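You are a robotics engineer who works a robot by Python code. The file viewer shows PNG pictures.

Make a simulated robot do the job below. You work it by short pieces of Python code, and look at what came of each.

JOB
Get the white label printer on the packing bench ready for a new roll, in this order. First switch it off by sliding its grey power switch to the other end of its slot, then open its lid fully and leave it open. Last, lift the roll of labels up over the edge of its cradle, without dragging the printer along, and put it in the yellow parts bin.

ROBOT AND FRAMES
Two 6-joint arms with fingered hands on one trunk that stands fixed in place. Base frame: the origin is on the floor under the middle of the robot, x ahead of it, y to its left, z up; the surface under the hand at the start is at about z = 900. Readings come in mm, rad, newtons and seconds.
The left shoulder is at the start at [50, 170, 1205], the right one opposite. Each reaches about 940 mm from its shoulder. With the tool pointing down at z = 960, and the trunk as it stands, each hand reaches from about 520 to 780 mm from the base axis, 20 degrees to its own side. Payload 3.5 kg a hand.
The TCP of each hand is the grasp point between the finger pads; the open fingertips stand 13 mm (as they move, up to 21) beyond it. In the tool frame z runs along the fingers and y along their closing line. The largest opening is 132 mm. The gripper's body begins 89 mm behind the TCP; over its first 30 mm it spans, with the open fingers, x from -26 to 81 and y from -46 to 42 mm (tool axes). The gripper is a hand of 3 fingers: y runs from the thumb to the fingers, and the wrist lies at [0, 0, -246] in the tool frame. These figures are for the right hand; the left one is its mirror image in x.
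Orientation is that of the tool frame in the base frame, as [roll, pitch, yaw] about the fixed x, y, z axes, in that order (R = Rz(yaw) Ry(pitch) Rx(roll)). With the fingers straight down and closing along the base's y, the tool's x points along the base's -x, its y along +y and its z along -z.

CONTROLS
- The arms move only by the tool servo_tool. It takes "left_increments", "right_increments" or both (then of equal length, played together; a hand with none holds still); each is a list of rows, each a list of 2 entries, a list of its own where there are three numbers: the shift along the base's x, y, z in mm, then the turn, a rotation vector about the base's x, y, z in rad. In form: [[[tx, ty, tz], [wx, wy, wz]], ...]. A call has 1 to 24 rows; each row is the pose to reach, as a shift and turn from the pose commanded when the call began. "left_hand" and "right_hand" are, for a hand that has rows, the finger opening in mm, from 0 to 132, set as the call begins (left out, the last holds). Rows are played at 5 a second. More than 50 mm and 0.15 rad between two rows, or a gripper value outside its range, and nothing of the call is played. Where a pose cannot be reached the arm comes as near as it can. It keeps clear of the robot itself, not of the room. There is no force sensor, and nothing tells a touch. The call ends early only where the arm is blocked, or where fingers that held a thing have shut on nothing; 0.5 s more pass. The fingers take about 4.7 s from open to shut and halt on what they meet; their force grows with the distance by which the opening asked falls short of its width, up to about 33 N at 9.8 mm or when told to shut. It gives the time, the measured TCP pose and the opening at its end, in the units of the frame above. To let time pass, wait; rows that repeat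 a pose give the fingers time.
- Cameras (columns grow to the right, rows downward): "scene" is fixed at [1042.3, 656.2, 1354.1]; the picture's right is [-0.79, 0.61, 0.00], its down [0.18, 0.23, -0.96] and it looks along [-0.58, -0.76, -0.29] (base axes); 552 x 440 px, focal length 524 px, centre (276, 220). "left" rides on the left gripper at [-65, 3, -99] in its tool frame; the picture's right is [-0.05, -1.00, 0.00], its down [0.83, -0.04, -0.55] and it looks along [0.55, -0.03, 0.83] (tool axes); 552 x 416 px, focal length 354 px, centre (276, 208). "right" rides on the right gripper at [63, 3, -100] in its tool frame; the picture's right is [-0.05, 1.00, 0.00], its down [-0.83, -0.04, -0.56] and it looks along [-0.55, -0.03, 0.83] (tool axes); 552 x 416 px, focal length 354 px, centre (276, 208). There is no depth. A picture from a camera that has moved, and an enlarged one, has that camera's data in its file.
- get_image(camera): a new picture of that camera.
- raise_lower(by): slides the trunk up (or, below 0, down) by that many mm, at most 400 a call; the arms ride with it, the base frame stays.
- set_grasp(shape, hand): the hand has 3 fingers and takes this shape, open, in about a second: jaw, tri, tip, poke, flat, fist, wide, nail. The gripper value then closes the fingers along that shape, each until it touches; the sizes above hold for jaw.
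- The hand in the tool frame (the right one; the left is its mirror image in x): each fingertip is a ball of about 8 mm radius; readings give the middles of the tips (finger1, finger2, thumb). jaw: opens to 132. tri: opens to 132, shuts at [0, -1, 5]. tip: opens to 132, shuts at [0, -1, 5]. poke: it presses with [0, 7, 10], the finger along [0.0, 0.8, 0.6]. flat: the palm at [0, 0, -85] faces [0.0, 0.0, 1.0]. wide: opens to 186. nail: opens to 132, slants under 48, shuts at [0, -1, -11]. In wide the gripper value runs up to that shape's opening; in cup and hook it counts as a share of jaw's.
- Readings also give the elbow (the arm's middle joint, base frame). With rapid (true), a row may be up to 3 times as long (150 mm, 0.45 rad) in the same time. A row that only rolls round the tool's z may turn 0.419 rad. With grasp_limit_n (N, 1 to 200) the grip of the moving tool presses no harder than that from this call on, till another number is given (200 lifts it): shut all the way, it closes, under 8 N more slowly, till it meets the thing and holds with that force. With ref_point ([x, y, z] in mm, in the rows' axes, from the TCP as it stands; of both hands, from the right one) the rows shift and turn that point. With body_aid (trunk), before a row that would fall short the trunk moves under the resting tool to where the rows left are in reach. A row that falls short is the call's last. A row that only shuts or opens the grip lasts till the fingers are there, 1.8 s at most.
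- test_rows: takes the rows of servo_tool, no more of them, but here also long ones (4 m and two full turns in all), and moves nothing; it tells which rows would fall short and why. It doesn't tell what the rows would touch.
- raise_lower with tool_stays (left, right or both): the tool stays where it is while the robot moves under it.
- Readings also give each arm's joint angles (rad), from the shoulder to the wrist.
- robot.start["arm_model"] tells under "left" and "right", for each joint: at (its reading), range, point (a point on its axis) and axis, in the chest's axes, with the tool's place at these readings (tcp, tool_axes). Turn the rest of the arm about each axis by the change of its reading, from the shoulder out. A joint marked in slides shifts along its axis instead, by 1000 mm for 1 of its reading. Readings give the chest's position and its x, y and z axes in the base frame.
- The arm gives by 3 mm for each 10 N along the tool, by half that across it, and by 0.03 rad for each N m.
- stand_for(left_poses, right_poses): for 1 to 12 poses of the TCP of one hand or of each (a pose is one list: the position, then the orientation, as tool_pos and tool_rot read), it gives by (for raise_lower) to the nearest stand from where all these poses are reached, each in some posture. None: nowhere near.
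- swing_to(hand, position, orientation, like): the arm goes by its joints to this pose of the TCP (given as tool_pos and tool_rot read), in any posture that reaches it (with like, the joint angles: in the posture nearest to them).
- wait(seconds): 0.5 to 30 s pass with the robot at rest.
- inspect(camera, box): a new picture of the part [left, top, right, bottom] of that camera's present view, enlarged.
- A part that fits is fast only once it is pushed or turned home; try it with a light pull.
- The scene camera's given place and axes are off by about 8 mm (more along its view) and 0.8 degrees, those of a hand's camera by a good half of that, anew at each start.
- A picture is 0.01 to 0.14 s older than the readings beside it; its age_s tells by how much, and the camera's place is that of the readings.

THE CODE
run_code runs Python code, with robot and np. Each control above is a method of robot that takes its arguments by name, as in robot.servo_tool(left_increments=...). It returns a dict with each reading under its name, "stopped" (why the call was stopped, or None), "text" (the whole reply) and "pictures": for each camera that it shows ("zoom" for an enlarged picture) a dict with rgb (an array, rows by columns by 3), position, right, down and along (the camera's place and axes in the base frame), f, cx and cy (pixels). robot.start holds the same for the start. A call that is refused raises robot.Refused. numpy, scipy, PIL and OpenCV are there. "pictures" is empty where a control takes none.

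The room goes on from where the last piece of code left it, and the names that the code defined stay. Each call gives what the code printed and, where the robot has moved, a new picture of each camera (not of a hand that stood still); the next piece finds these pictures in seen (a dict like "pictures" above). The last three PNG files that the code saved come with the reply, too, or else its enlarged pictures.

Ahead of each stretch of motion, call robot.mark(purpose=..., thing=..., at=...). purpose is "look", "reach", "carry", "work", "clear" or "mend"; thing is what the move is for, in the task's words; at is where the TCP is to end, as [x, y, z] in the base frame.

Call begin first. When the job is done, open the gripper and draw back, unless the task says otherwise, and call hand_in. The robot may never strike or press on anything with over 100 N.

Request:
begin()

```text
The code runs in /workdir/runs/start0.
clock: 0.0
left_tool_pos: [578.5, 176.0, 1204.8]
left_tool_rot: [-3.141, 0.0, 3.142]
left_gripper_width: 131.9
left_shape: jaw
left_fingertips: [[-11.8, 74.1, 4.7], [12.4, 74.4, 5.0], [0.4, -75.0, 3.5]]
left_joint angles: [0.01, 2.009, 0.0, 0.162, 0.0, -2.009, 1.56]
left_elbow: [487.1, 175.1, 1409.5]
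right_tool_pos: [598.8, -301.5, 1203.8]
right_tool_rot: [3.141, -0.001, 3.14]
right_gripper_width: 131.8
right_shape: jaw
right_fingertips: [[12.0, 74.5, 5.1], [-12.0, 74.1, 5.7], [0.3, -75.7, 2.8]]
right_joint angles: [0.236, 1.984, 0.0, 0.195, 0.0, -1.984, -1.806]
right_elbow: [509.9, -281.1, 1413.4]
trunk travel left (down, up): [-690.0, 20.0]
chest position: [1.1, -1.6, 1204.6]
chest axes: [[1.0, 0.0, -0.001], [0.0, 1.0, 0.0002], [0.001, -0.0002, 1.0]]
at 0 s; pictures: scene, right, left
```

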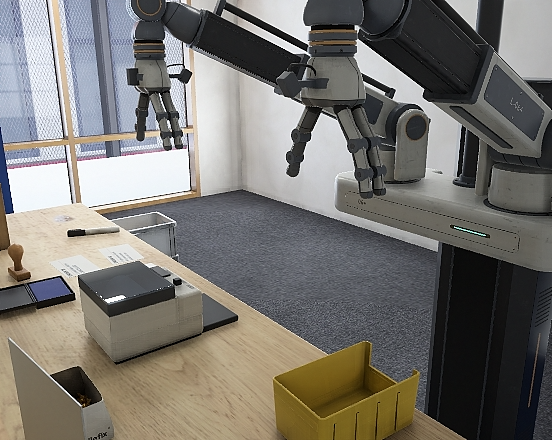

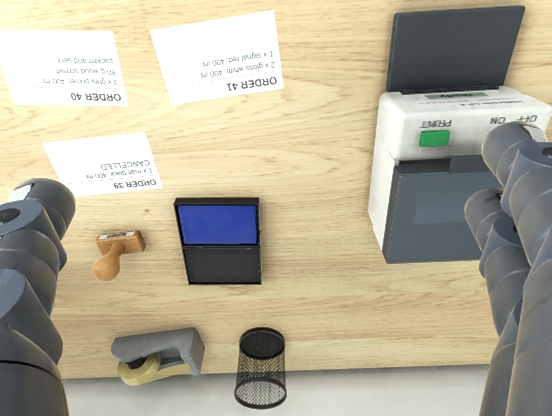

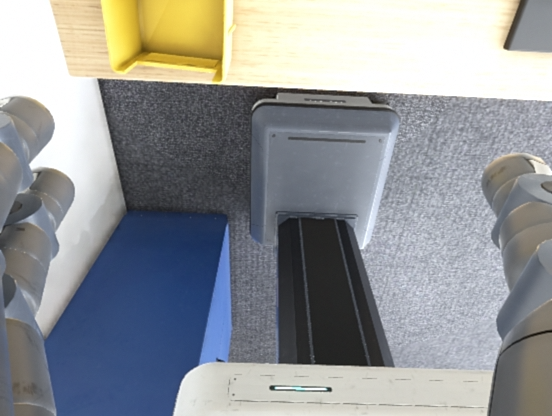

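```python
import json
s=robot.start
print(s.keys())
print(s['arm_model'])
for k,p in s['pictures'].items():
    print(k,{a:(np.round(b,3).tolist() if a!='rgb' else b.shape) for a,b in p.items() if not isinstance(b,str)})
z1=robot.inspect(camera='scene',box=[60,240,250,380])
z2=robot.inspect(camera='right',box=[360,60,552,280])
z3=robot.inspect(camera='scene',box=[130,250,220,320])
```

```text
dict_keys(['stopped', 'text', 'clock', 'left_tool_pos', 'left_tool_rot', 'left_gripper_width', 'left_shape', 'left_fingertips', 'left_joint angles', 'left_elbow', 'right_tool_pos', 'right_tool_rot', 'right_gripper_width', 'right_shape', 'right_fingertips', 'right_joint angles', 'right_elbow', 'trunk travel left (down, up)', 'chest position', 'chest axes', 'pictures', 'arm_model'])
{'left': {'at': [0.01082, 2.00887, 0.0, 0.16266, 0.0, -2.00905, 1.55998], 'range': [[-1.8675, 1.8675], [0.66323, 2.40855], [0.0, 0.0], [0.0, 0.27925], [-2.86234, 2.86234], [-2.00713, 2.00713], [-3.00197, 3.00197]], 'point': [[48.9, 170.2, -129.2], [48.8, 170.2, 0.8], [320.3, 173.1, 128.3], [485.7, 174.9, 206.0], [485.7, 174.9, 206.0], [576.2, 175.9, 248.5], [576.3, 175.9, 183.5]], 'axis': [[-0.001, 0.0002, 1.0], [0.0108, -0.9999, 0.0002], [0.0, 0.0, 0.0], [0.9051, 0.0098, 0.4252], [-0.9051, -0.0098, -0.4252], [0.0108, -0.9999, 0.0001], [-0.001, 0.0001, 1.0]], 'slides': [False, False, False, True, False, False, False], 'tcp': [576.4, 175.9, 2.2], 'tool_axes': [[-1.0, 0.0, -0.001], [0.0, 1.0, -0.0001], [0.001, -0.0001, -1.0]]}, 'right': {'at': [0.23614, 1.98426, 0.0, 0.1953, 0.0, -1.98444, -1.80694], 'range': [[-1.8675, 1.8675], [0.66323, 2.40855], [0.0, 0.0], [0.0, 0.27925], [-2.86234, 2.86234], [-2.00713, 2.00713], [-3.00197, 3.00197]], 'point': [[48.9, -169.8, -129.2], [48.8, -169.8, 0.8], [315.8, -234.1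, 121.7], [507.3, -280.2, 208.4], [507.3, -280.2, 208.4], [596.3, -301.6, 248.6], [596.3, -301.6, 183.6]], 'axis': [[0.001, -0.0002, -1.0], [-0.234, -0.9722, -0.0001], [0.0, 0.0, 0.0], [0.8899, -0.2142, 0.4028], [0.8899, -0.2142, 0.4028], [-0.234, -0.9722, 0.0], [0.0009, -0.0002, -1.0]], 'slides': [False, False, False, True, False, False, False], 'tcp': [596.5, -301.6, 2.3], 'tool_axes': [[-1.0, 0.0, -0.0009], [0.0, 1.0, -0.0002], [0.0009, -0.0002, -1.0]]}}
scene {'position': [1042.3, 656.2, 1354.1], 'right': [-0.793, 0.609, 0.0], 'down': [0.177, 0.231, -0.957], 'along': [-0.582, -0.759, -0.291], 'f': 524.1, 'cx': 276.0, 'cy': 220.0, 'age_s': 0.105, 'rgb': (440, 552, 3)}
right {'position': [535.5, -299.6, 1305.3], 'right': [0.05, 0.999, -0.0], 'down': [0.832, -0.042, 0.553], 'along': [0.552, -0.028, -0.833], 'f': 354.0, 'cx': 276.0, 'cy': 208.0, 'age_s': 0.053, 'rgb': (416, 552, 3)}
left {'position': [643.9, 179.2, 1303.0], 'right': [0.052, -0.999, -0.0], 'down': [-0.83, -0.044, 0.556], 'along': [-0.555, -0.029, -0.831], 'f': 354.0, 'cx': 276.0, 'cy': 208.0, 'age_s': 0.031, 'rgb': (416, 552, 3)}
at 0 s; pictures: 002_zoom.png, 003_zoom.png, 004_zoom.png
```

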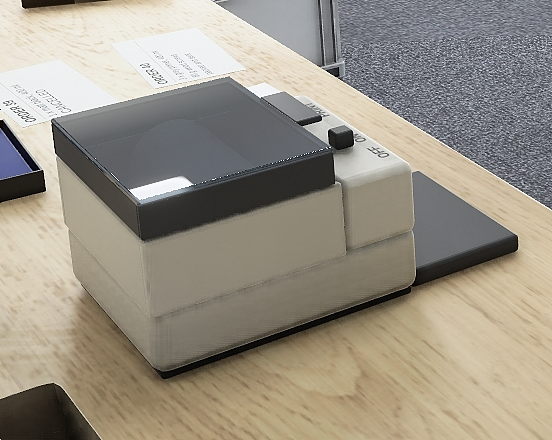

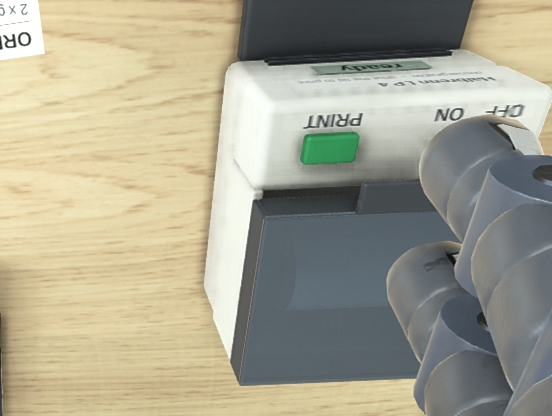

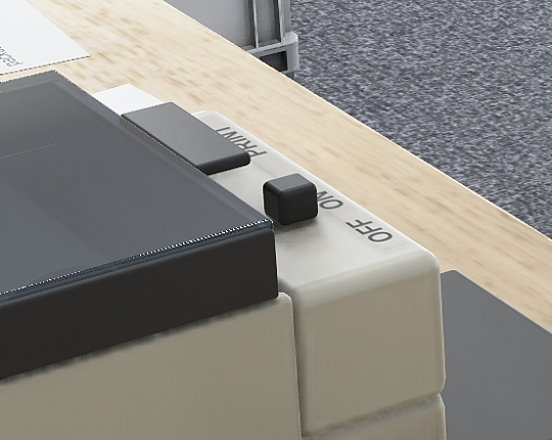

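```python
from PIL import Image, ImageDraw
from scipy.spatial.transform import Rotation as Rot
def ray(p,u,v):
    d=np.array(p['along'])+np.array(p['right'])*(u-p['cx'])/p['f']+np.array(p['down'])*(v-p['cy'])/p['f']
    return np.array(p['position'],float),d/np.linalg.norm(d)
def onz(p,u,v,z):
    o,d=ray(p,u,v); return o+d*(z-o[2])/d[2]
def tri(*obs):
    A=np.zeros((3,3));b=np.zeros(3);rs=[]
    for p,u,v in obs:
        o,d=ray(p,u,v);M=np.eye(3)-np.outer(d,d);A+=M;b+=M@o;rs.append((o,M))
    x=np.linalg.solve(A,b)
    return np.round(x,1),[round(float(np.linalg.norm(M@(x-o))),1) for o,M in rs]
def proj(p,X):
    d=np.array(X,float)-np.array(p['position']);z=d@np.array(p['along'])
    return np.array([p['cx']+p['f']*(d@np.array(p['right']))/z,p['cy']+p['f']*(d@np.array(p['down']))/z])
Z1=z1['pictures']['zoom'];Z2=z2['pictures']['zoom'];Z3=z3['pictures']['zoom']
S0=s['pictures']['scene'];R0=s['pictures']['right'];L0=s['pictures']['left']
print({k:v for k,v in Z1.items() if k!='rgb'})
print('lid far -y top',tri((Z1,52,119),(Z2,241,385)))
print('lid near -y top',tri((Z1,228,76),(Z2,264,214)))
print('tab near -y',tri((Z3,170,102),(Z2,362,182)))
print('tab root -y',tri((Z3,122,114),(Z2,357,212)))
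print('tray near +y',tri((Z1,517,236),(R0,524,6),(L0,504,47)))
print('ink pad',tri((S0,75,293),(R0,259,198)))
print('paper 41',tri((Z1,245,68),(R0,274,10)))
for n,uv in dict(a=(162,378),b=(411,291),c=(517,250)).items(): print(n,onz(Z1,*uv,900))
z4=robot.inspect(camera='scene',box=[260,320,440,440])
z5=robot.inspect(camera='left',box=[80,0,260,120])
z6=robot.inspect(camera='scene',box=[70,260,160,370])
```

```text
{'position': array([1042.3,  656.2, 1354.1]), 'right': array([-0.7934,  0.6088,  0.    ]), 'down': array([ 0.1774,  0.2312, -0.9566]), 'along': array([-0.5823, -0.7589, -0.2914]), 'f': 1522.6, 'cx': 627.5, 'cy': -41.5, 'age_s': 0.105}
lid far -y top (array([ 811.4, -188.9, 1010.6]), [0.1, 0.1])
lid near -y top (array([ 700.6, -191.9, 1009.2]), [2.3, 2.3])
tab near -y (array([ 684.7, -147.1, 1009.6]), [1.9, 1.9])
tab root -y (array([ 700.4, -146. , 1010.1]), [1.4, 1.4])
tray near +y (array([581.6, -59.3, 911.9]), [4.7, 7.6, 10.4])
ink pad (array([ 779.5, -334.7,  914.7]), [1.6, 1.6])
paper 41 (array([ 597.6, -318.4,  952.9]), [38.6, 38.6])
a [804.30118784 -64.95483968 900.        ]
b [651.33050834 -65.36694026 900.        ]
c [572.68111861 -69.9348168  900.        ]
at 0 s; pictures: 005_zoom.png, 006_zoom.png, 007_zoom.png
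```

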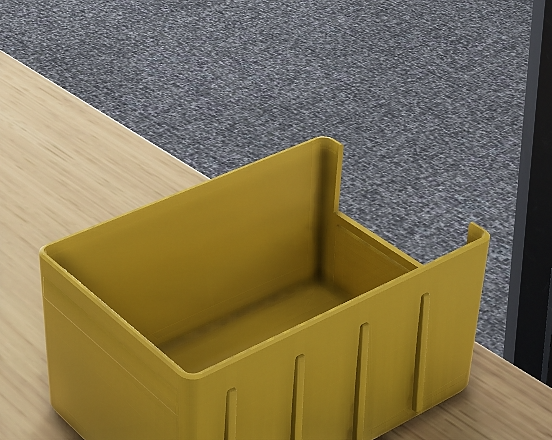

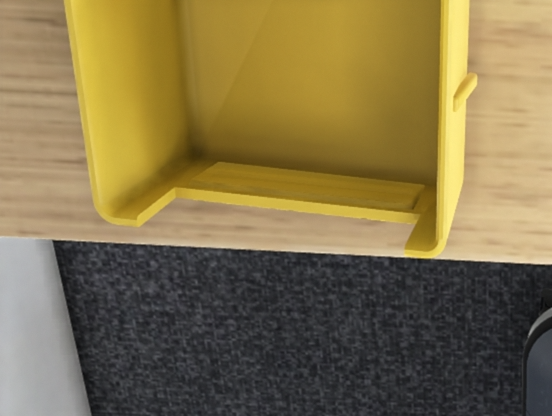

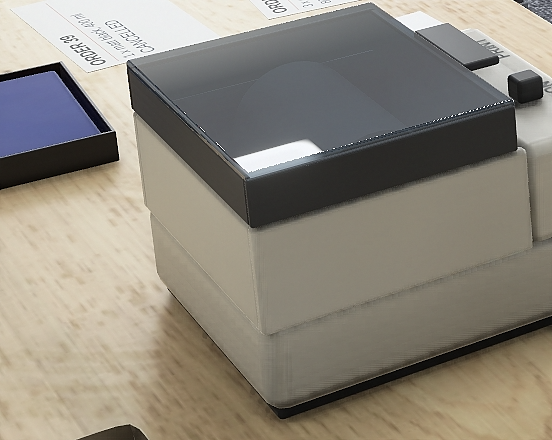

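```python
Z4=z4['pictures']['zoom'];Z5=z5['pictures']['zoom'];Z6=z6['pictures']['zoom']
np.set_printoptions(precision=1,suppress=True)
for n,uv in dict(far_m=(127,61),far_p=(246,178),near_p=(515,99),near_m=(371,2)).items(): print('lid',n,onz(Z6,*uv,1010))
for n,uv in dict(a=(122,114),b=(171,102),c=(249,153),d=(198,167)).items(): print('tab',n,onz(Z3,*uv,1010))
def onxy(p,u,v,xy):
    o,d=ray(p,u,v);t=(np.array(xy)-o[:2])@d[:2]/(d[:2]@d[:2]);return o+t*d
c=onz(Z6,515,99,1010);print('lid bottom near',onxy(Z6,518,149,c[:2]))
c=onz(Z6,246,178,1010);print('lid bottom far',onxy(Z6,251,227,c[:2]),onxy(Z6,265,335,c[:2]),onxy(Z6,280,417,c[:2]))
c=onz(Z3,249,153,1010);print('tab bottom',onxy(Z3,250,164,c[:2]))
print('PRINT T',tri((Z3,222,131),(Z2,309,121)))
print('PRINT P',tri((Z3,255,154),(Z2,357,120)))
print('ON O',tri((Z3,332,204),(Z2,457,114)))
print('OFF O',tri((Z3,381,236),(Z2,517,111)))
for z in (988,990,992):
    print(z,'knob base',onz(Z3,282,226,z),onz(Z3,319,215,z),onz(Z3,265,212,z),'deck corner',onz(Z3,436,260,z),onz(Z3,300,292,z))
c=onz(Z3,282,226,990);print(onxy(Z3,281,191,c[:2]))
print('print btn',onz(Z2,330,147,995))
print('bin near -y top',tri((Z4,330,138),(Z5,440,254)))
print('bin near +y top',tri((Z4,487,236),(Z5,102,218)))
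for n,uv in dict(a=(330,138),b=(487,236),c=(190,378),d=(41,250)).items(): print('bin',n,onz(Z4,*uv,975))
```

```text
lid far_m [ 811.2 -190.2 1010. ]
lid far_p [ 811.7  -52.1 1010. ]
lid near_p [ 700.3  -56.2 1010. ]
lid near_m [ 702.4 -192.  1010. ]
tab a [ 701.2 -147.8 1010. ]
tab b [ 686.2 -147.7 1010. ]
tab c [ 685.6 -100.1 1010. ]
tab d [ 701.   -99.7 1010. ]
lid bottom near [700.3 -56.2 988.1]
lid bottom far [811.7 -52.2 990. ] [810.8 -51.8 944.7] [808.5 -51.1 908.8]
tab bottom [ 685.5 -100.1 1006.7]
PRINT T (array([ 660.3, -168.8,  987.6]), [1.0, 1.0])
PRINT P (array([ 660.9, -145.7,  988.1]), [1.2, 1.2])
ON O (array([660.4, -98.2, 988.8]), [1.7, 1.7])
OFF O (array([660.3, -70. , 989.2]), [1.9, 1.9])
988 knob base [679.1 -95.8 988. ] [667.5 -96.3 988. ] [ 678.5 -107.3  988. ] deck corner [656.5 -50.4 988. ] [695.  -54.7 988. ]
990 knob base [681.1 -91.7 990. ] [669.5 -92.2 990. ] [ 680.5 -103.1  990. ] deck corner [658.6 -46.5 990. ] [696.9 -50.8 990. ]
992 knob base [683.1 -87.6 992. ] [671.6 -88.1 992. ] [682.5 -99.  992. ] deck corner [660.7 -42.7 992. ] [698.8 -46.9 992. ]
[ 680.8  -91.6 1000.4]
print btn [ 670.3 -158.8  995. ]
bin near -y top (array([557. , 223.6, 984.4]), [4.0, 4.0])
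bin near +y top (array([563.5, 316.8, 985.3]), [2.3, 2.3])
bin a [540.1 213.8 975. ]
bin b [547.2 307.8 975. ]
bin c [704.7 299.5 975. ]
bin d [699.2 203.7 975. ]
at 0 s; pictures: none, as the robot has not moved
```

```python
robot.mark(purpose="reach",thing="grey power switch",at=[672,-122,1000])
r=robot.set_grasp(shape='poke',hand='right')
print(r['text'])
a=robot.inspect(camera='scene',box=[100,40,220,160])
R1=robot.get_image(camera='right')['pictures']['right']
Z7=robot.inspect(camera='right',box=[400,80,552,200])['pictures']['zoom']
b=robot.inspect(camera='scene',box=[250,50,410,210])
```

```text
clock: 1.6
left_tool_pos: [578.3, 175.6, 1204.5]
left_tool_rot: [-3.141, 0.0, 3.142]
left_gripper_width: 131.9
left_shape: jaw
left_fingertips: [[-11.8, 74.1, 4.7], [12.4, 74.4, 5.0], [0.4, -75.0, 3.5]]
left_joint angles: [0.01, 2.009, 0.0, 0.162, 0.0, -2.009, 1.56]
left_elbow: [485.9, 175.2, 1412.5]
right_tool_pos: [599.0, -301.4, 1204.0]
right_tool_rot: [3.141, -0.001, 3.14]
right_gripper_width: 0.0
right_shape: poke
right_fingertips: [[12.4, 16.2, -17.1], [-12.4, 17.3, -16.4], [0.8, 23.9, -13.6]]
right_joint angles: [0.236, 1.984, 0.0, 0.195, 0.0, -1.986, -1.806]
right_elbow: [506.6, -280.1, 1413.4]
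trunk travel left (down, up): [-690.0, 20.0]
chest position: [1.1, -1.6, 1204.6]
chest axes: [[1.0, 0.0, -0.001], [0.0, 1.0, 0.0002], [0.001, -0.0002, 1.0]]
at 2 s; pictures: scene, right, 009_zoom.png, 011_zoom.png, 012_zoom.png
```

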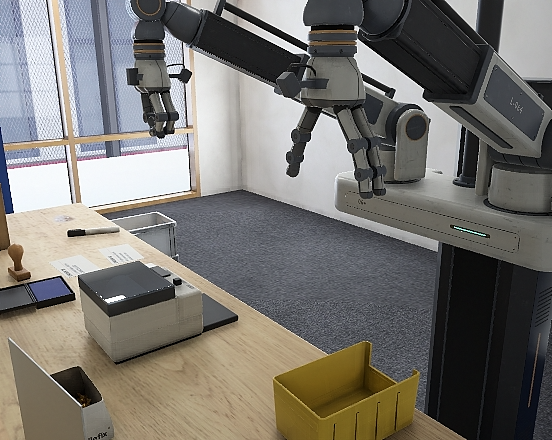

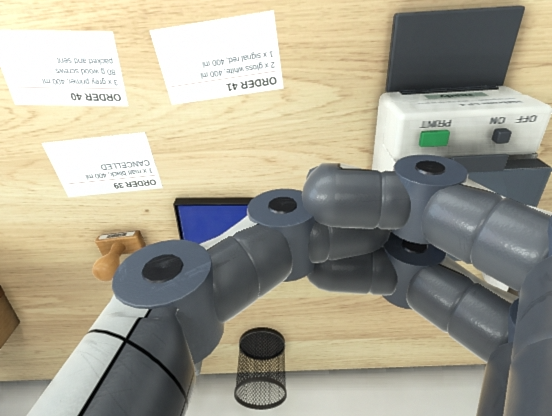

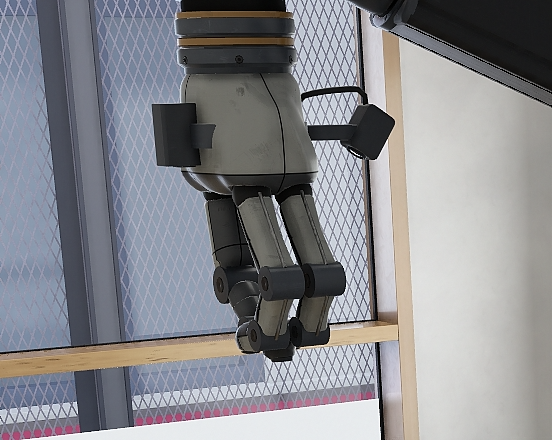

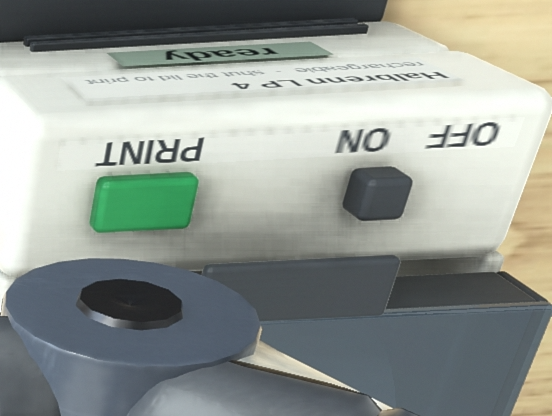

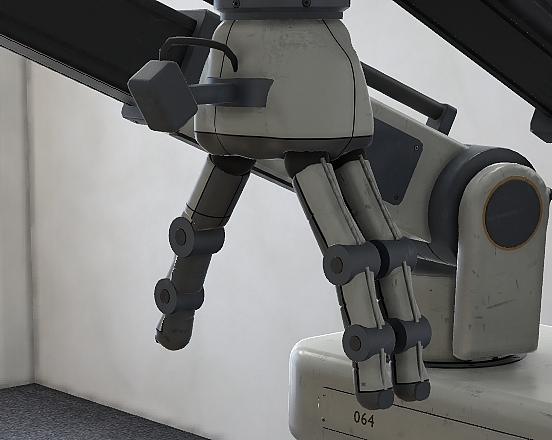

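```python
r=robot.wait(seconds=1.0)
print(r['right_fingertips'],r['right_gripper_width'])
print('knob top',tri((Z3,290,183),(Z7,381,201)))
print('tab near +y',tri((Z3,249,153),(Z7,400,257)))
print('tab near -y',tri((Z3,171,102),(Z7,206,266)))
print('tab root +y',tri((Z3,198,167),(Z7,385,314)))
print('lid near +y',tri((Z3,272,221),(Z7,551,305)))
R1=robot.get_image(camera='right')['pictures']['right']
Image.fromarray(R1['rgb']).resize((1104,832),Image.LANCZOS).save('r1.png')
```

```text
[[12.1, 18.8, -21.0], [-11.4, 19.8, -21.5], [-0.1, 26.0, -19.8]] 0.0
knob top (array([673.4, -98.2, 998.6]), [1.3, 1.3])
tab near +y (array([ 684.8,  -96.8, 1010.8]), [2.1, 2.1])
tab near -y (array([ 685. , -146.3, 1009.9]), [1.7, 1.7])
tab root +y (array([ 701. ,  -95.7, 1011.2]), [1.6, 1.6])
lid near +y (array([ 700.9,  -52. , 1010.9]), [1.9, 1.9])
at 3 s; pictures: scene, r1.png
```

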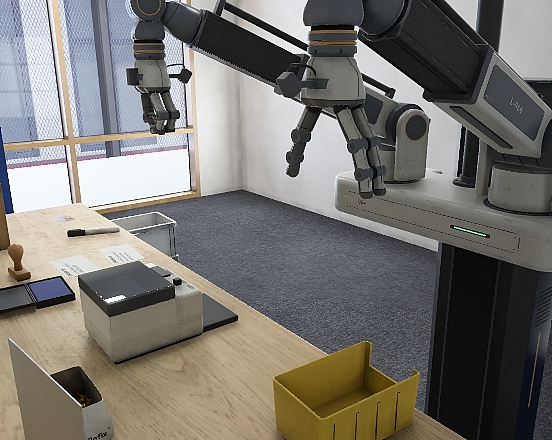

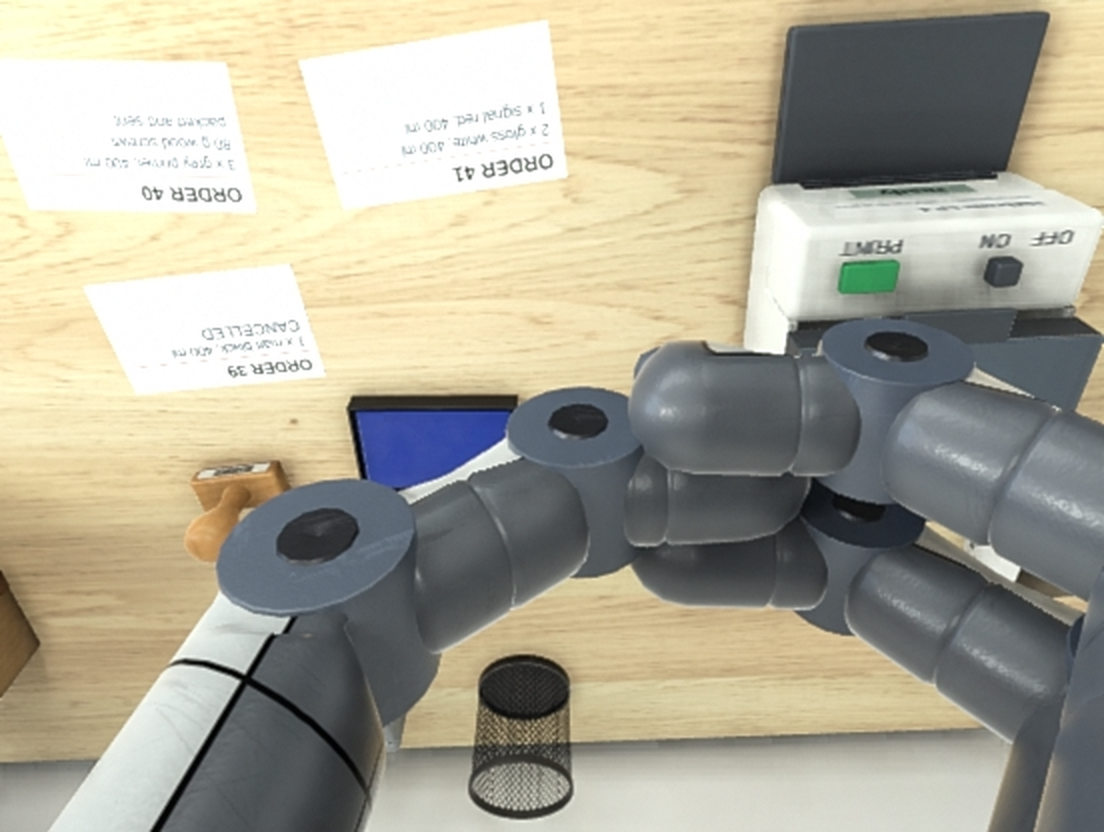

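```python
robot.mark(purpose="mend",thing="right hand's curled fingers, which hide the label printer",at=[599,-301,1204])
r=robot.set_grasp(shape='wide',hand='right')
print(r['right_fingertips'],r['right_gripper_width'])
B=b['pictures']['zoom']
def onx(p,u,v,x):
    o,d=ray(p,u,v); return o+d*(x-o[0])/d[0]
def ony(p,u,v,y):
    o,d=ray(p,u,v); return o+d*(y-o[1])/d[1]
T=np.array([578.4,175.8,1204.6])
for n,(u,v,dx) in dict(th_base=(230,162,0),th_j2=(181,237,12),th_j3=(164,296,11),th_tip=(173,334,0),f_j2=(336,265,24),f_j3=(353,343,23),f_tip=(375,400,12)).items():
    print(n,onx(B,u,v,578.4+dx)-T)
def Rt(e,yaw=0):
    e=np.radians(e);z=np.array([np.cos(e),0,-np.sin(e)]);y=np.array([0,1.,0])
    return Rot.from_euler('z',yaw,degrees=True)*Rot.from_matrix(np.c_[np.cross(y,z),y,z])
cmd={'p':T.copy(),'R':Rt(90)}
TH=np.array([0.4,-75,3.5])
def tcp_for_thumb(X,R): return np.array(X,float)-R.apply(TH)
def rows_of(poses):
    return [[(np.array(p)-cmd['p']).tolist(),(R*cmd['R'].inv()).as_rotvec().tolist()] for p,R in poses]
def ease(t): return t*t*(3-2*t)
def slerp(Ra,Rb,t): return Rot.from_rotvec((Rb*Ra.inv()).as_rotvec()*t)*Ra
def bez(pts,t):
    pts=[np.array(p,float) for p in pts]
    while len(pts)>1: pts=[a+(b-a)*t for a,b in zip(pts,pts[1:])]
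    return pts[0]
def curve(pts,R1,n):
    return [(bez([cmd['p']]+list(pts),ease(i/n)),slerp(cmd['R'],R1,ease(i/n))) for i in range(1,n+1)]
def play(poses,**kw):
    global last
    r=robot.servo_tool(left_increments=rows_of(poses),**kw); last=r
    cmd['p']=np.array(poses[-1][0],float);cmd['R']=poses[-1][1]
    Rm=Rot.from_euler('xyz',r['left_tool_rot'])
    print('stopped',r['stopped'],'cmd',cmd['p'],'meas',r['left_tool_pos'],'roterr mrad',(Rm*cmd['R'].inv()).as_rotvec()*1000,'w',r['left_gripper_width'])
    print('tips',[np.array(r['left_tool_pos'])+Rm.apply(t) for t in r['left_fingertips']],r['left_fingertips'],'q',r['left_joint angles'],'chest',r['chest position'])
    return r
P=curve([[600,20,1110],tcp_for_thumb([660,-122,1022],Rt(27))],Rt(27),14)
print(robot.test_rows(left_increments=rows_of(P))['text'])
Z8=robot.inspect(camera='right',box=[360,70,552,280])['pictures']['zoom']
```

```text
[[12.1, 100.1, -11.7], [-11.9, 101.0, -10.6], [-0.6, -101.9, -12.8]] 158.1
th_base [  0.  -44.1  88.7]
th_j2 [ 12.  -65.5  51.8]
th_j3 [ 11.  -79.6  20.5]
th_tip [  0.  -85.6  -1.3]
f_j2 [24.  51.9 53.9]
f_j3 [23.  62.8 22. ]
f_tip [12.  66.8 -3.8]
every row is in reach
left fingertips at the last pose, as now bent (base frame): [[666.0, 27.0, 1034.0], [655.0, 27.0, 1013.0], [660.0, -122.0, 1024.0]]
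at 4 s; pictures: scene, right, 019_zoom.png
```

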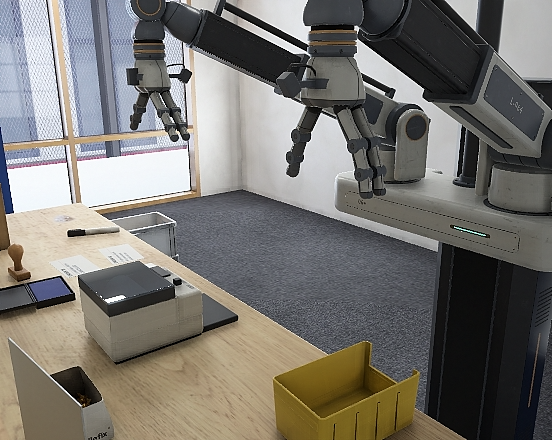

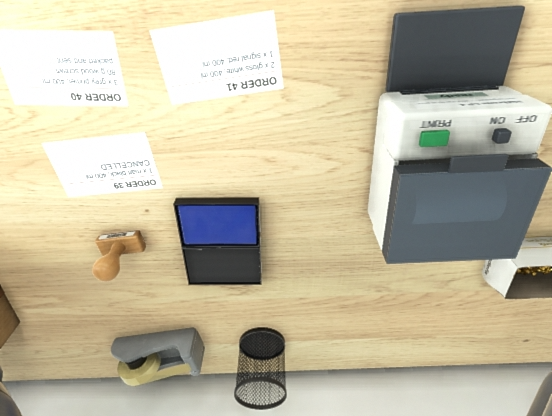

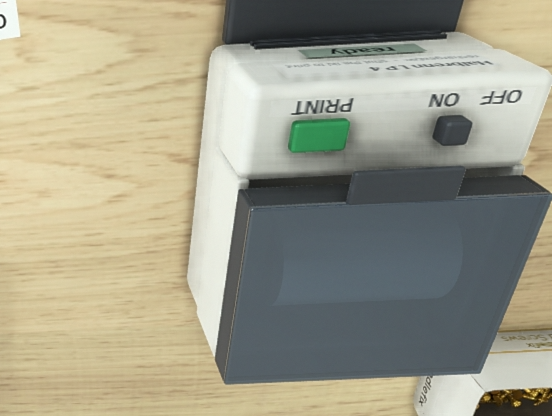

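```python
R2=seen['right'];S2=seen['scene']
goal=tcp_for_thumb([660,-120,1018],Rt(27))
robot.mark(purpose="reach",thing="grey power switch",at=goal.tolist())
r=play(curve([[600,20,1110],goal],Rt(27),14))
A1=robot.inspect(camera='scene',box=[140,235,232,308])['pictures']['zoom']
A2=robot.inspect(camera='right',box=[420,80,552,180])['pictures']['zoom']
A3=robot.inspect(camera='left',box=[340,110,552,270])['pictures']['zoom']
```

```text
stopped None cmd [ 657.1  -45.  1019.9] meas [655.0, -45.1, 1022.1] roterr mrad [-2.1  5.5  3.5] w 131.9
tips [array([ 664.3,   29.1, 1030.3]), array([ 653.5,   29.3, 1008.6]), array([ 658.2, -120.1, 1020.3])] [[-11.8, 74.1, 4.7], [12.4, 74.4, 5.0], [0.4, -75.0, 3.5]] q [-0.506, 1.415, 0.0, 0.028, -0.918, -0.576, 2.655] chest [1.0, -1.9, 1204.6]
at 8 s; pictures: scene, right, left, 022_zoom.png, 023_zoom.png, 024_zoom.png
```

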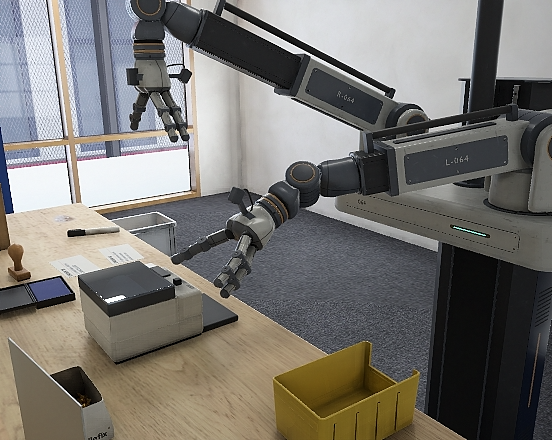

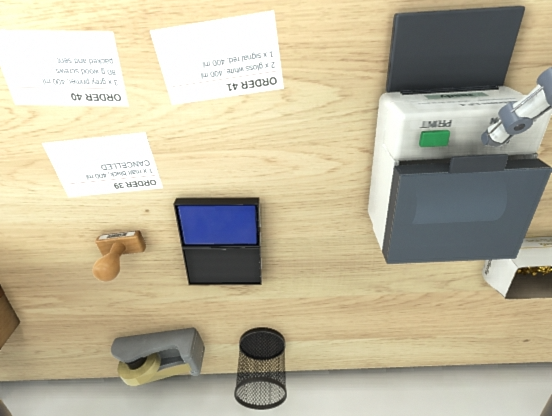

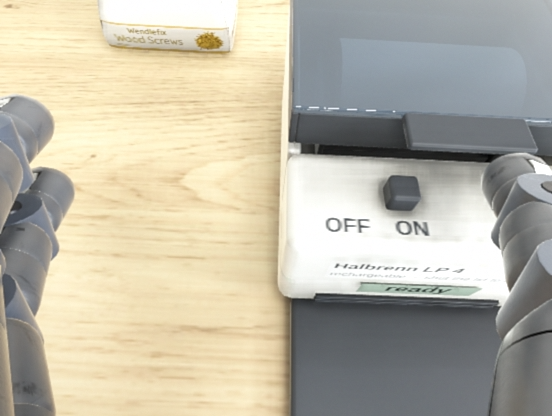

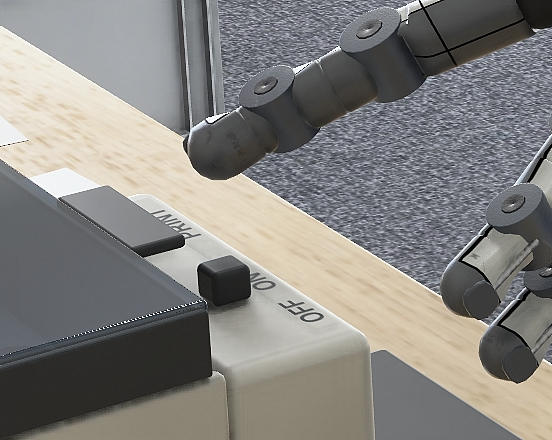

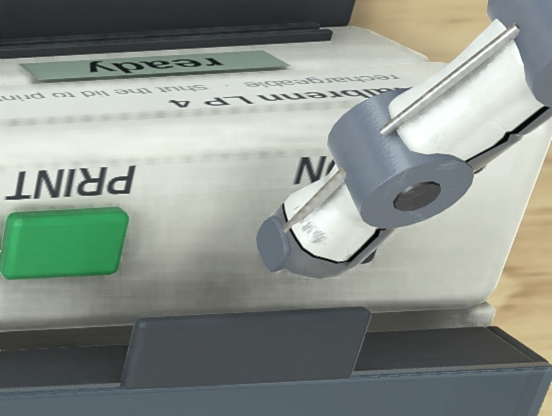

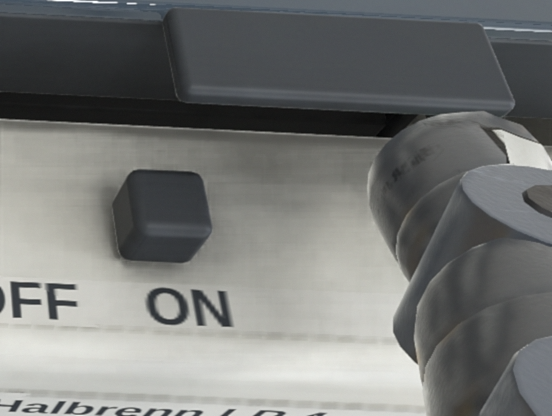

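```python
rd=robot.get_image(camera='left');L1=rd['pictures']['left'];print(rd['text'][:300])
tip=np.array([658.2,-120.1,1020.3])
for n,p in dict(A1=A1,A2=A2,A3=A3).items(): print(n,proj(p,tip),p['f']*8/np.linalg.norm(tip-p['position']))
print(proj(A1,[664.3,29.1,1030.3]),proj(A1,[653.5,29.3,1008.6]))
print('tip',tri((A1,215,152),(A2,308,240)),tri((A1,215,152),(A2,308,240),(A3,462,200)))
print('knob top',tri((A1,224,264),(Z7,381,201),(A3,167,184)),tri((A1,224,264),(A3,167,184)),tri((Z7,381,201),(A3,167,184)))
print('tab +y',tri((Z3,249,153),(Z7,400,257),(A3,178,98)),tri((Z3,249,153),(A3,178,98)))
print('tab -y',tri((Z3,171,102),(Z7,206,266),(A3,515,108)),tri((Z3,171,102),(A3,515,108)))
print('O of ON',tri((Z3,332,204),(Z7,376,140),(A3,167,305)),tri((Z3,332,204),(A3,167,305)))
print('O of OFF',tri((Z3,381,236),(Z7,484,133),(L1,334,224)))
print('ON c',onz(L1,413,228,989),'OFF c',onz(L1,348,226,989))
print('lid edge',onz(L1,292,112,1010),onz(L1,550,119,1010),onz(L1,294,2,1010))
```

```text
taken
A1 [236.  158.7] 27.101261836127783
A2 [313.7 223.5] 32.8316657020924
A3 [392.6 267.2] 50.971215857716835
[490.3 299.7] [529.4 367.7]
tip (array([ 662.1, -122.3, 1022.6]), [1.4, 1.4]) (array([ 662.4, -124.3, 1025.2]), [2.9, 2.9, 4.1])
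knob top (array([ 675.9,  -97.8, 1001.3]), [1.9, 4.5, 5.8]) (array([ 678.4,  -96.4, 1003.1]), [3.4, 3.4]) (array([ 675.2,  -98.7, 1003.9]), [5.0, 5.0])
tab +y (array([ 686.4,  -96.9, 1012.8]), [1.5, 4.0, 4.1]) (array([ 688.7,  -96.8, 1013.5]), [2.1, 2.1])
tab -y (array([ 686. , -147.6, 1013.3]), [3.1, 4.0, 5.5]) (array([ 688.3, -148.1, 1013.7]), [3.9, 3.9])
O of ON (array([661.9, -99.2, 990.5]), [1.6, 3.4, 4.0]) (array([663.9, -99.5, 990.7]), [2.4, 2.4])
O of OFF (array([662. , -70.3, 990.2]), [0.7, 3.8, 3.8])
ON c [ 666.7 -106.2  989. ] OFF c [666.3 -77.6 989. ]
lid edge [ 710.6  -51.2 1010. ] [ 714.8 -169.1 1010. ] [ 792.7  -51.9 1010. ]
at 8 s; pictures: none, as the robot has not moved
```

```python
from scipy.optimize import least_squares
print(L1['position'],seen['left']['position'])
Rm=Rot.from_euler('xyz',last['left_tool_rot']);print(np.array(last['left_tool_pos'])+Rm.apply([-65.3,3.2,-98.5]))
def adj(p,e):
    M=np.c_[p['right'],p['down'],p['along']];M2=M@Rot.from_rotvec(e[3:]/1000).as_matrix()
    q=dict(p);q['position']=np.array(p['position'])+M@e[:3];q['right'],q['down'],q['along']=M2.T;return q
known=[('s',A1,215,152,tip),('r',A2,308,240,tip),('l',A3,450,183,tip),
 ('s',A1,468,289,[664.3,29.1,1030.3]),('s',A1,507,354,[653.5,29.3,1008.6]),
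 ('l',L1,19,124,[664.3,29.1,1030.3]),('l',L1,45,191,[653.5,29.3,1008.6]),
 ('s',B,173,334,T+[-.4,-75,-3.5]),('s',B,375,392,T+[11.8,74.1,-4.7]),('s',B,411,385,T+[-12.4,74.4,-5])]
ties=dict(knob=[('s',A1,224,264),('r',Z7,381,201),('l',A3,167,184)],
 tabp=[('s',Z3,249,153),('r',Z7,400,257),('l',A3,178,98)],
 tabm=[('s',Z3,171,102),('r',Z7,206,266),('l',A3,515,108)],
 tabrp=[('s',Z3,198,167),('r',Z7,385,314),('l',A3,165,10)],
 on=[('s',Z3,332,204),('r',Z7,376,140),('l',A3,167,305)],
 off=[('s',Z3,381,236),('r',Z7,484,133),('l',L1,334,224)],
 lidnp=[('s',Z3,272,221),('r',Z7,551,305),('l',L1,291,110)],
 lidfm=[('s',Z6,127,61),('r',Z8,224,383)],
 lidfp=[('s',Z6,246,178),('r',Z8,480,373)],
 lidnm=[('s',Z6,371,2),('r',Z8,252,208)],
 ink=[('s',S0,75,293),('r',R0,259,198)],
 binm=[('s',Z4,330,138),('l',Z5,440,254)],binp=[('s',Z4,487,236),('l',Z5,102,218)],
 tray=[('s',Z1,517,236),('r',R0,524,6),('l',L0,504,47)])
def BA():
    names=list(ties);idx=dict(s=0,r=6,l=12)
    x0=np.r_[np.zeros(18),np.concatenate([tri(*[o[1:] for o in ties[n]])[0] for n in names])]
    def res(x):
        out=[]
        for c,sg in dict(s=(6,10),r=(4,7),l=(4,7)).items():
            e=x[idx[c]:idx[c]+6];out+=list(e[:3]/sg[0])+list(e[3:]/sg[1])
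        def one(c,p,u,v,X):
            o,d=ray(adj(p,x[idx[c]:idx[c]+6]),u,v);w=np.array(X)-o;return list((w-d*(w@d))/0.8)
        for k in known: out+=one(*k)
        for i,n in enumerate(names):
            for o in ties[n]: out+=one(*o,x[18+3*i:21+3*i])
        return np.array(out)
    sol=least_squares(res,x0);x=sol.x
    E={c:x[i:i+6] for c,i in idx.items()};print(E);print('res',np.linalg.norm(sol.fun[18:].reshape(-1,3),axis=1)*.8)
    for i,n in enumerate(names): print(n,x[18+3*i:21+3*i])
    return E
E=BA()
cs=lambda p:adj(p,E['s']);cr=lambda p:adj(p,E['r']);cl=lambda p:adj(p,E['l'])
```

```text
[ 597.7  -41.9 1125.6] [ 597.7  -41.9 1125.6]
[ 597.4  -41.9 1125.3]
{'s': array([3.3, 4.2, 0.3, 0.3, 4. , 9.9]), 'r': array([ 3. , -3.2,  2.3,  0.9, -3. , -2. ]), 'l': array([ -0.7,   8.7,  11.4, -10.7,   4.7,  10.4])}
res [0.4 0.8 0.3 0.4 0.5 0.4 1.1 0.5 0.9 0.5 1.  1.  1.4 0.8 0.3 0.9 0.1 0.3
 0.3 0.3 0.7 0.7 0.4 0.2 0.4 0.3 0.3 0.6 0.6 0.4 0.6 0.9 0.9 0.3 0.3 0.2
 0.2 0.7 0.7 0.8 0.8 0.8 0.8 0.5 0.3 0.5]
knob [670.3 -96.1 996.4]
tabp [ 680.6  -95.4 1007.6]
tabm [ 680.6 -145.  1007.6]
tabrp [ 696.5  -95.1 1008.4]
on [656.7 -97.2 986. ]
off [656.6 -69.2 986. ]
lidnp [ 696.8  -51.  1007.5]
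lidfm [ 806.  -189.  1008.9]
lidfp [ 807.1  -49.  1008.3]
lidnm [ 697.  -189.1 1008.1]
ink [ 774.4 -332.3  914.9]
binm [540.8 219.8 971.8]
binp [548.2 314.8 972.6]
tray [572.4 -60.6 909.5]
at 8 s; pictures: none, as the robot has not moved
```

```python
cmd['p']=cmd['p']+np.array([-1.9,-0.1,2.3])
Ra=Rt(27)
def th(*pts,R=None): 
    R=R or Ra
    return [(tcp_for_thumb(p,R),R) for p in pts]
P=th([662,-120,1012],[666,-119,1003],[668.5,-117,997.5],[669,-113,996.5])
robot.mark(purpose="reach",thing="grey power switch",at=P[-1][0].tolist())
r=play(P)
def looks():
    global A1n,A2n,A3n
    A1n=robot.inspect(camera='scene',box=[140,235,232,308])['pictures']['zoom']
    A2n=robot.inspect(camera='right',box=[420,80,552,180])['pictures']['zoom']
    A3n=robot.inspect(camera='left',box=[340,110,552,270])['pictures']['zoom']
looks()
```

```text
stopped None cmd [666.1 -38.  998.4] meas [668.7, -37.6, 998.7] roterr mrad [-1.2  5.6  1.3] w 131.9
tips [array([ 678.2,   36.5, 1006.9]), array([667.4,  36.8, 985.3]), array([ 671.7, -112.6,  996.8])] [[-11.8, 74.1, 4.7], [12.4, 74.4, 5.0], [0.4, -75.0, 3.5]] q [-0.48, 1.367, 0.0, 0.038, -0.962, -0.527, 2.698] chest [1.0, -1.9, 1204.6]
at 9 s; pictures: scene, left, 028_zoom.png, 029_zoom.png, 030_zoom.png
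```

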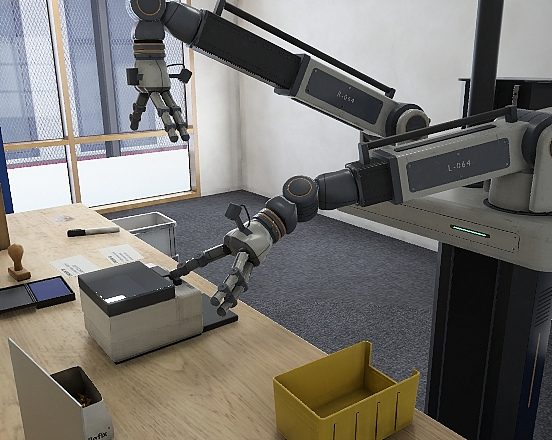

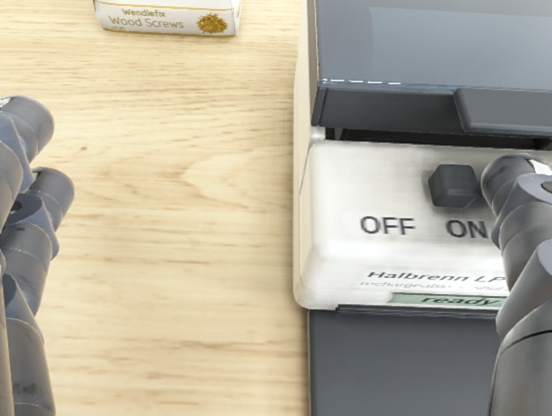

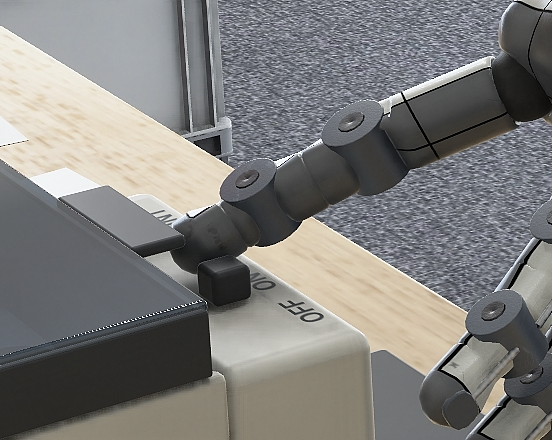

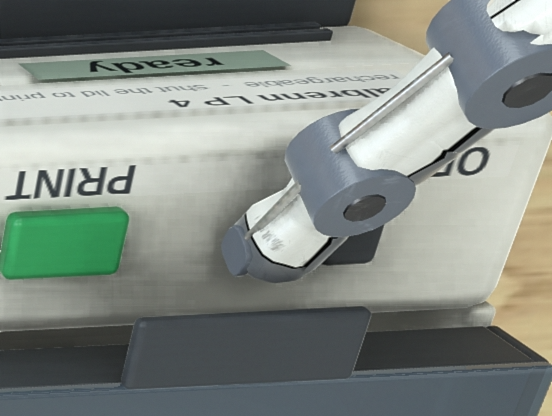

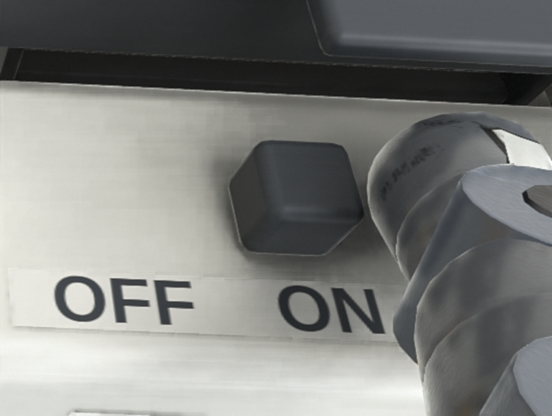

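```python
A3a=A3n;L2=seen['left']
P=th(*[[668.5,y,996.3] for y in (-110,-106.5,-103,-99.5,-96)])
robot.mark(purpose="work",thing="grey power switch",at=P[-1][0].tolist())
r=play(P)
looks()
```

```text
stopped None cmd [665.6 -21.  998.2] meas [666.1, -21.0, 997.0] roterr mrad [-3.   2.5  3.7] w 131.9
tips [array([ 675.4,   53.2, 1005.1]), array([664.6,  53.4, 983.5]), array([669.8, -97.9, 995.3])] [[-11.8, 74.1, 4.7], [12.4, 74.4, 5.0], [0.2, -76.9, 3.9]] q [-0.449, 1.36, 0.0, 0.03, -0.944, -0.497, 2.674] chest [0.9, -2.0, 1204.6]
at 10 s; pictures: scene, left, 033_zoom.png, 034_zoom.png, 035_zoom.png
```

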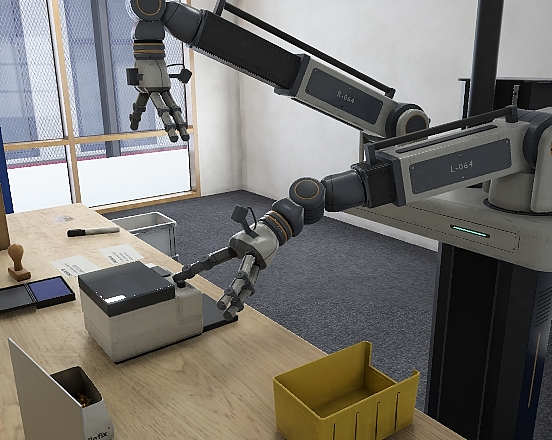

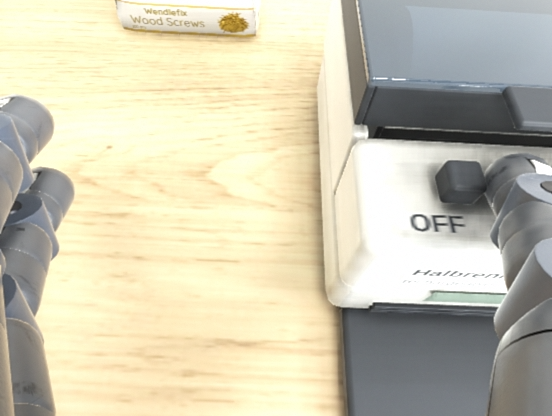

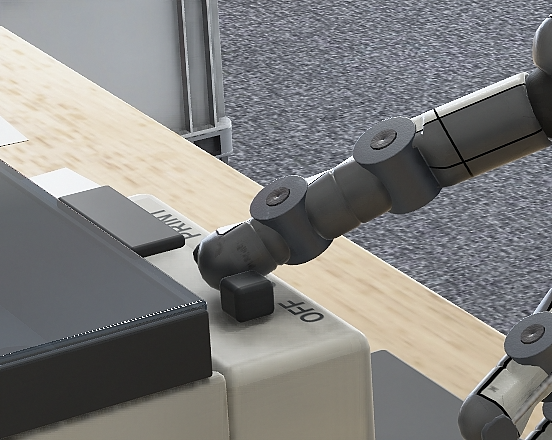

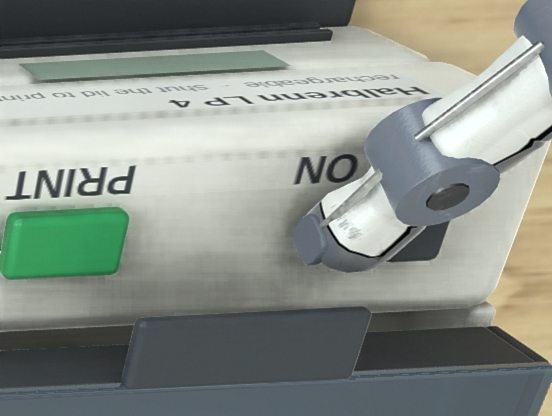

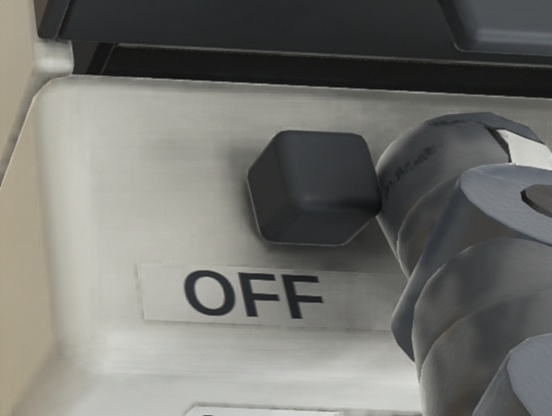

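```python
print('knob before',onz(cs(A1),224,264,996.4),'now',onz(cs(A1n),247,279,996.4))
print('strip end',onz(cl(A3a),12,298,986),onz(cl(A3n),141,292,986))
print('OFF ends',onz(cl(A3a),54,298,986),onz(cl(A3a),192,302,986),'ON ends',onz(cl(A3a),277,308,986),onz(cl(A3a),380,312,986))
print('knob base',onz(cl(A3a),237,218,986),onz(cl(A3n),254,208,986))
im=Z7['rgb'].astype(float);Image.fromarray(np.clip((im-170)*3,0,255).astype(np.uint8)).resize((1104,832)).save('c.png')
for u in (318,335,390,425,498,520): print(u,onz(cr(Z7),u,138,986))
```

```text
knob before [669.6 -95.4 996.4] now [669.6 -81.8 996.4]
strip end [657.  -60.7 986. ] [657.6 -59.9 986. ]
OFF ends [657.2 -65.9 986. ] [657.2 -83.2 986. ] ON ends [656.8 -93.7 986. ] [ 656.7 -106.7  986. ]
knob base [669.6 -91.2 986. ] [670.4 -76.7 986. ]
318 [ 655.5 -112.4  986. ]
335 [ 655.8 -107.9  986. ]
390 [656.5 -93.4 986. ]
425 [656.9 -84.2 986. ]
498 [657.9 -65.  986. ]
520 [658.1 -59.2 986. ]
at 10 s; pictures: c.png
```

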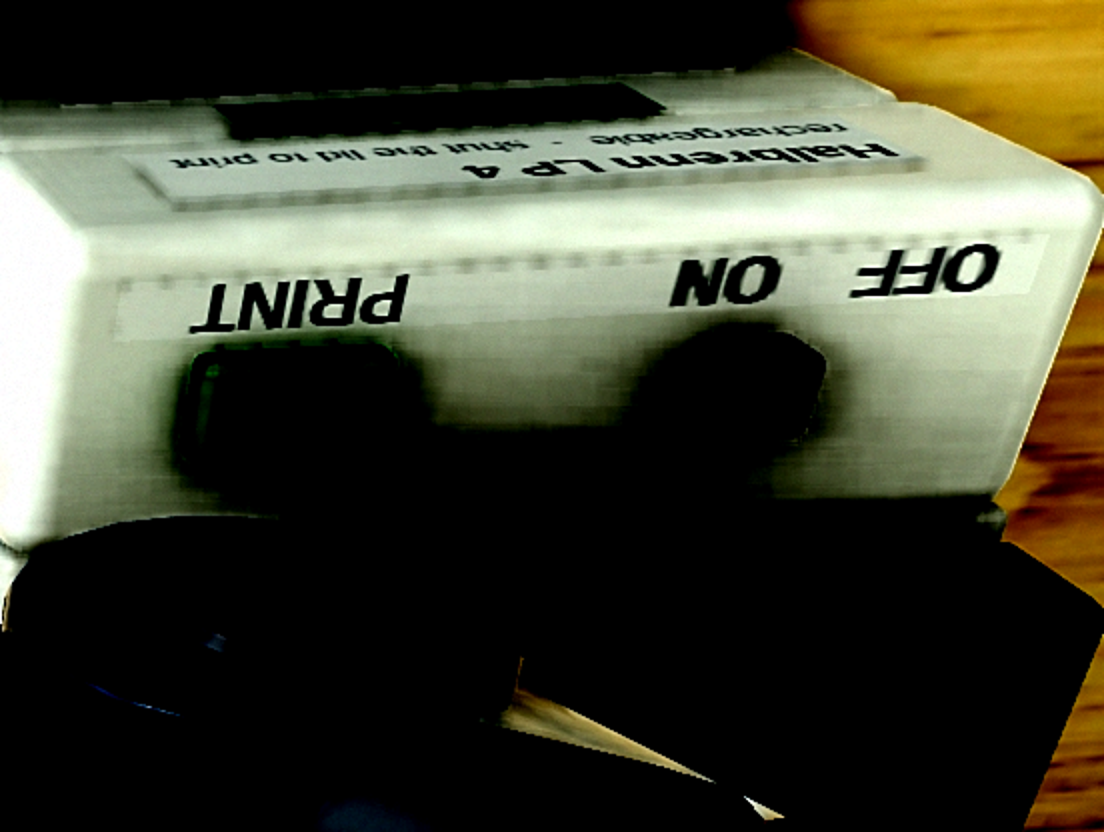

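```python
A1b=A1n
P=th(*[[668.5,y,996.8] for y in (-94.5,-93)])
robot.mark(purpose="work",thing="grey power switch",at=P[-1][0].tolist())
r=play(P)
looks()
```

```text
stopped None cmd [665.6 -18.  998.7] meas [667.3, -17.0, 997.2] roterr mrad [-0.3  6.6  5.1] w 130.9
tips [array([ 676.5,   57.1, 1005.5]), array([665.7,  57.4, 983.9]), array([671. , -92.7, 995.4])] [[-11.8, 74.1, 4.7], [12.4, 74.4, 5.0], [0.1, -75.7, 3.8]] q [-0.442, 1.363, 0.0, 0.028, -0.935, -0.494, 2.66] chest [1.0, -2.0, 1204.6]
at 11 s; pictures: scene, left, 038_zoom.png, 039_zoom.png, 040_zoom.png
```

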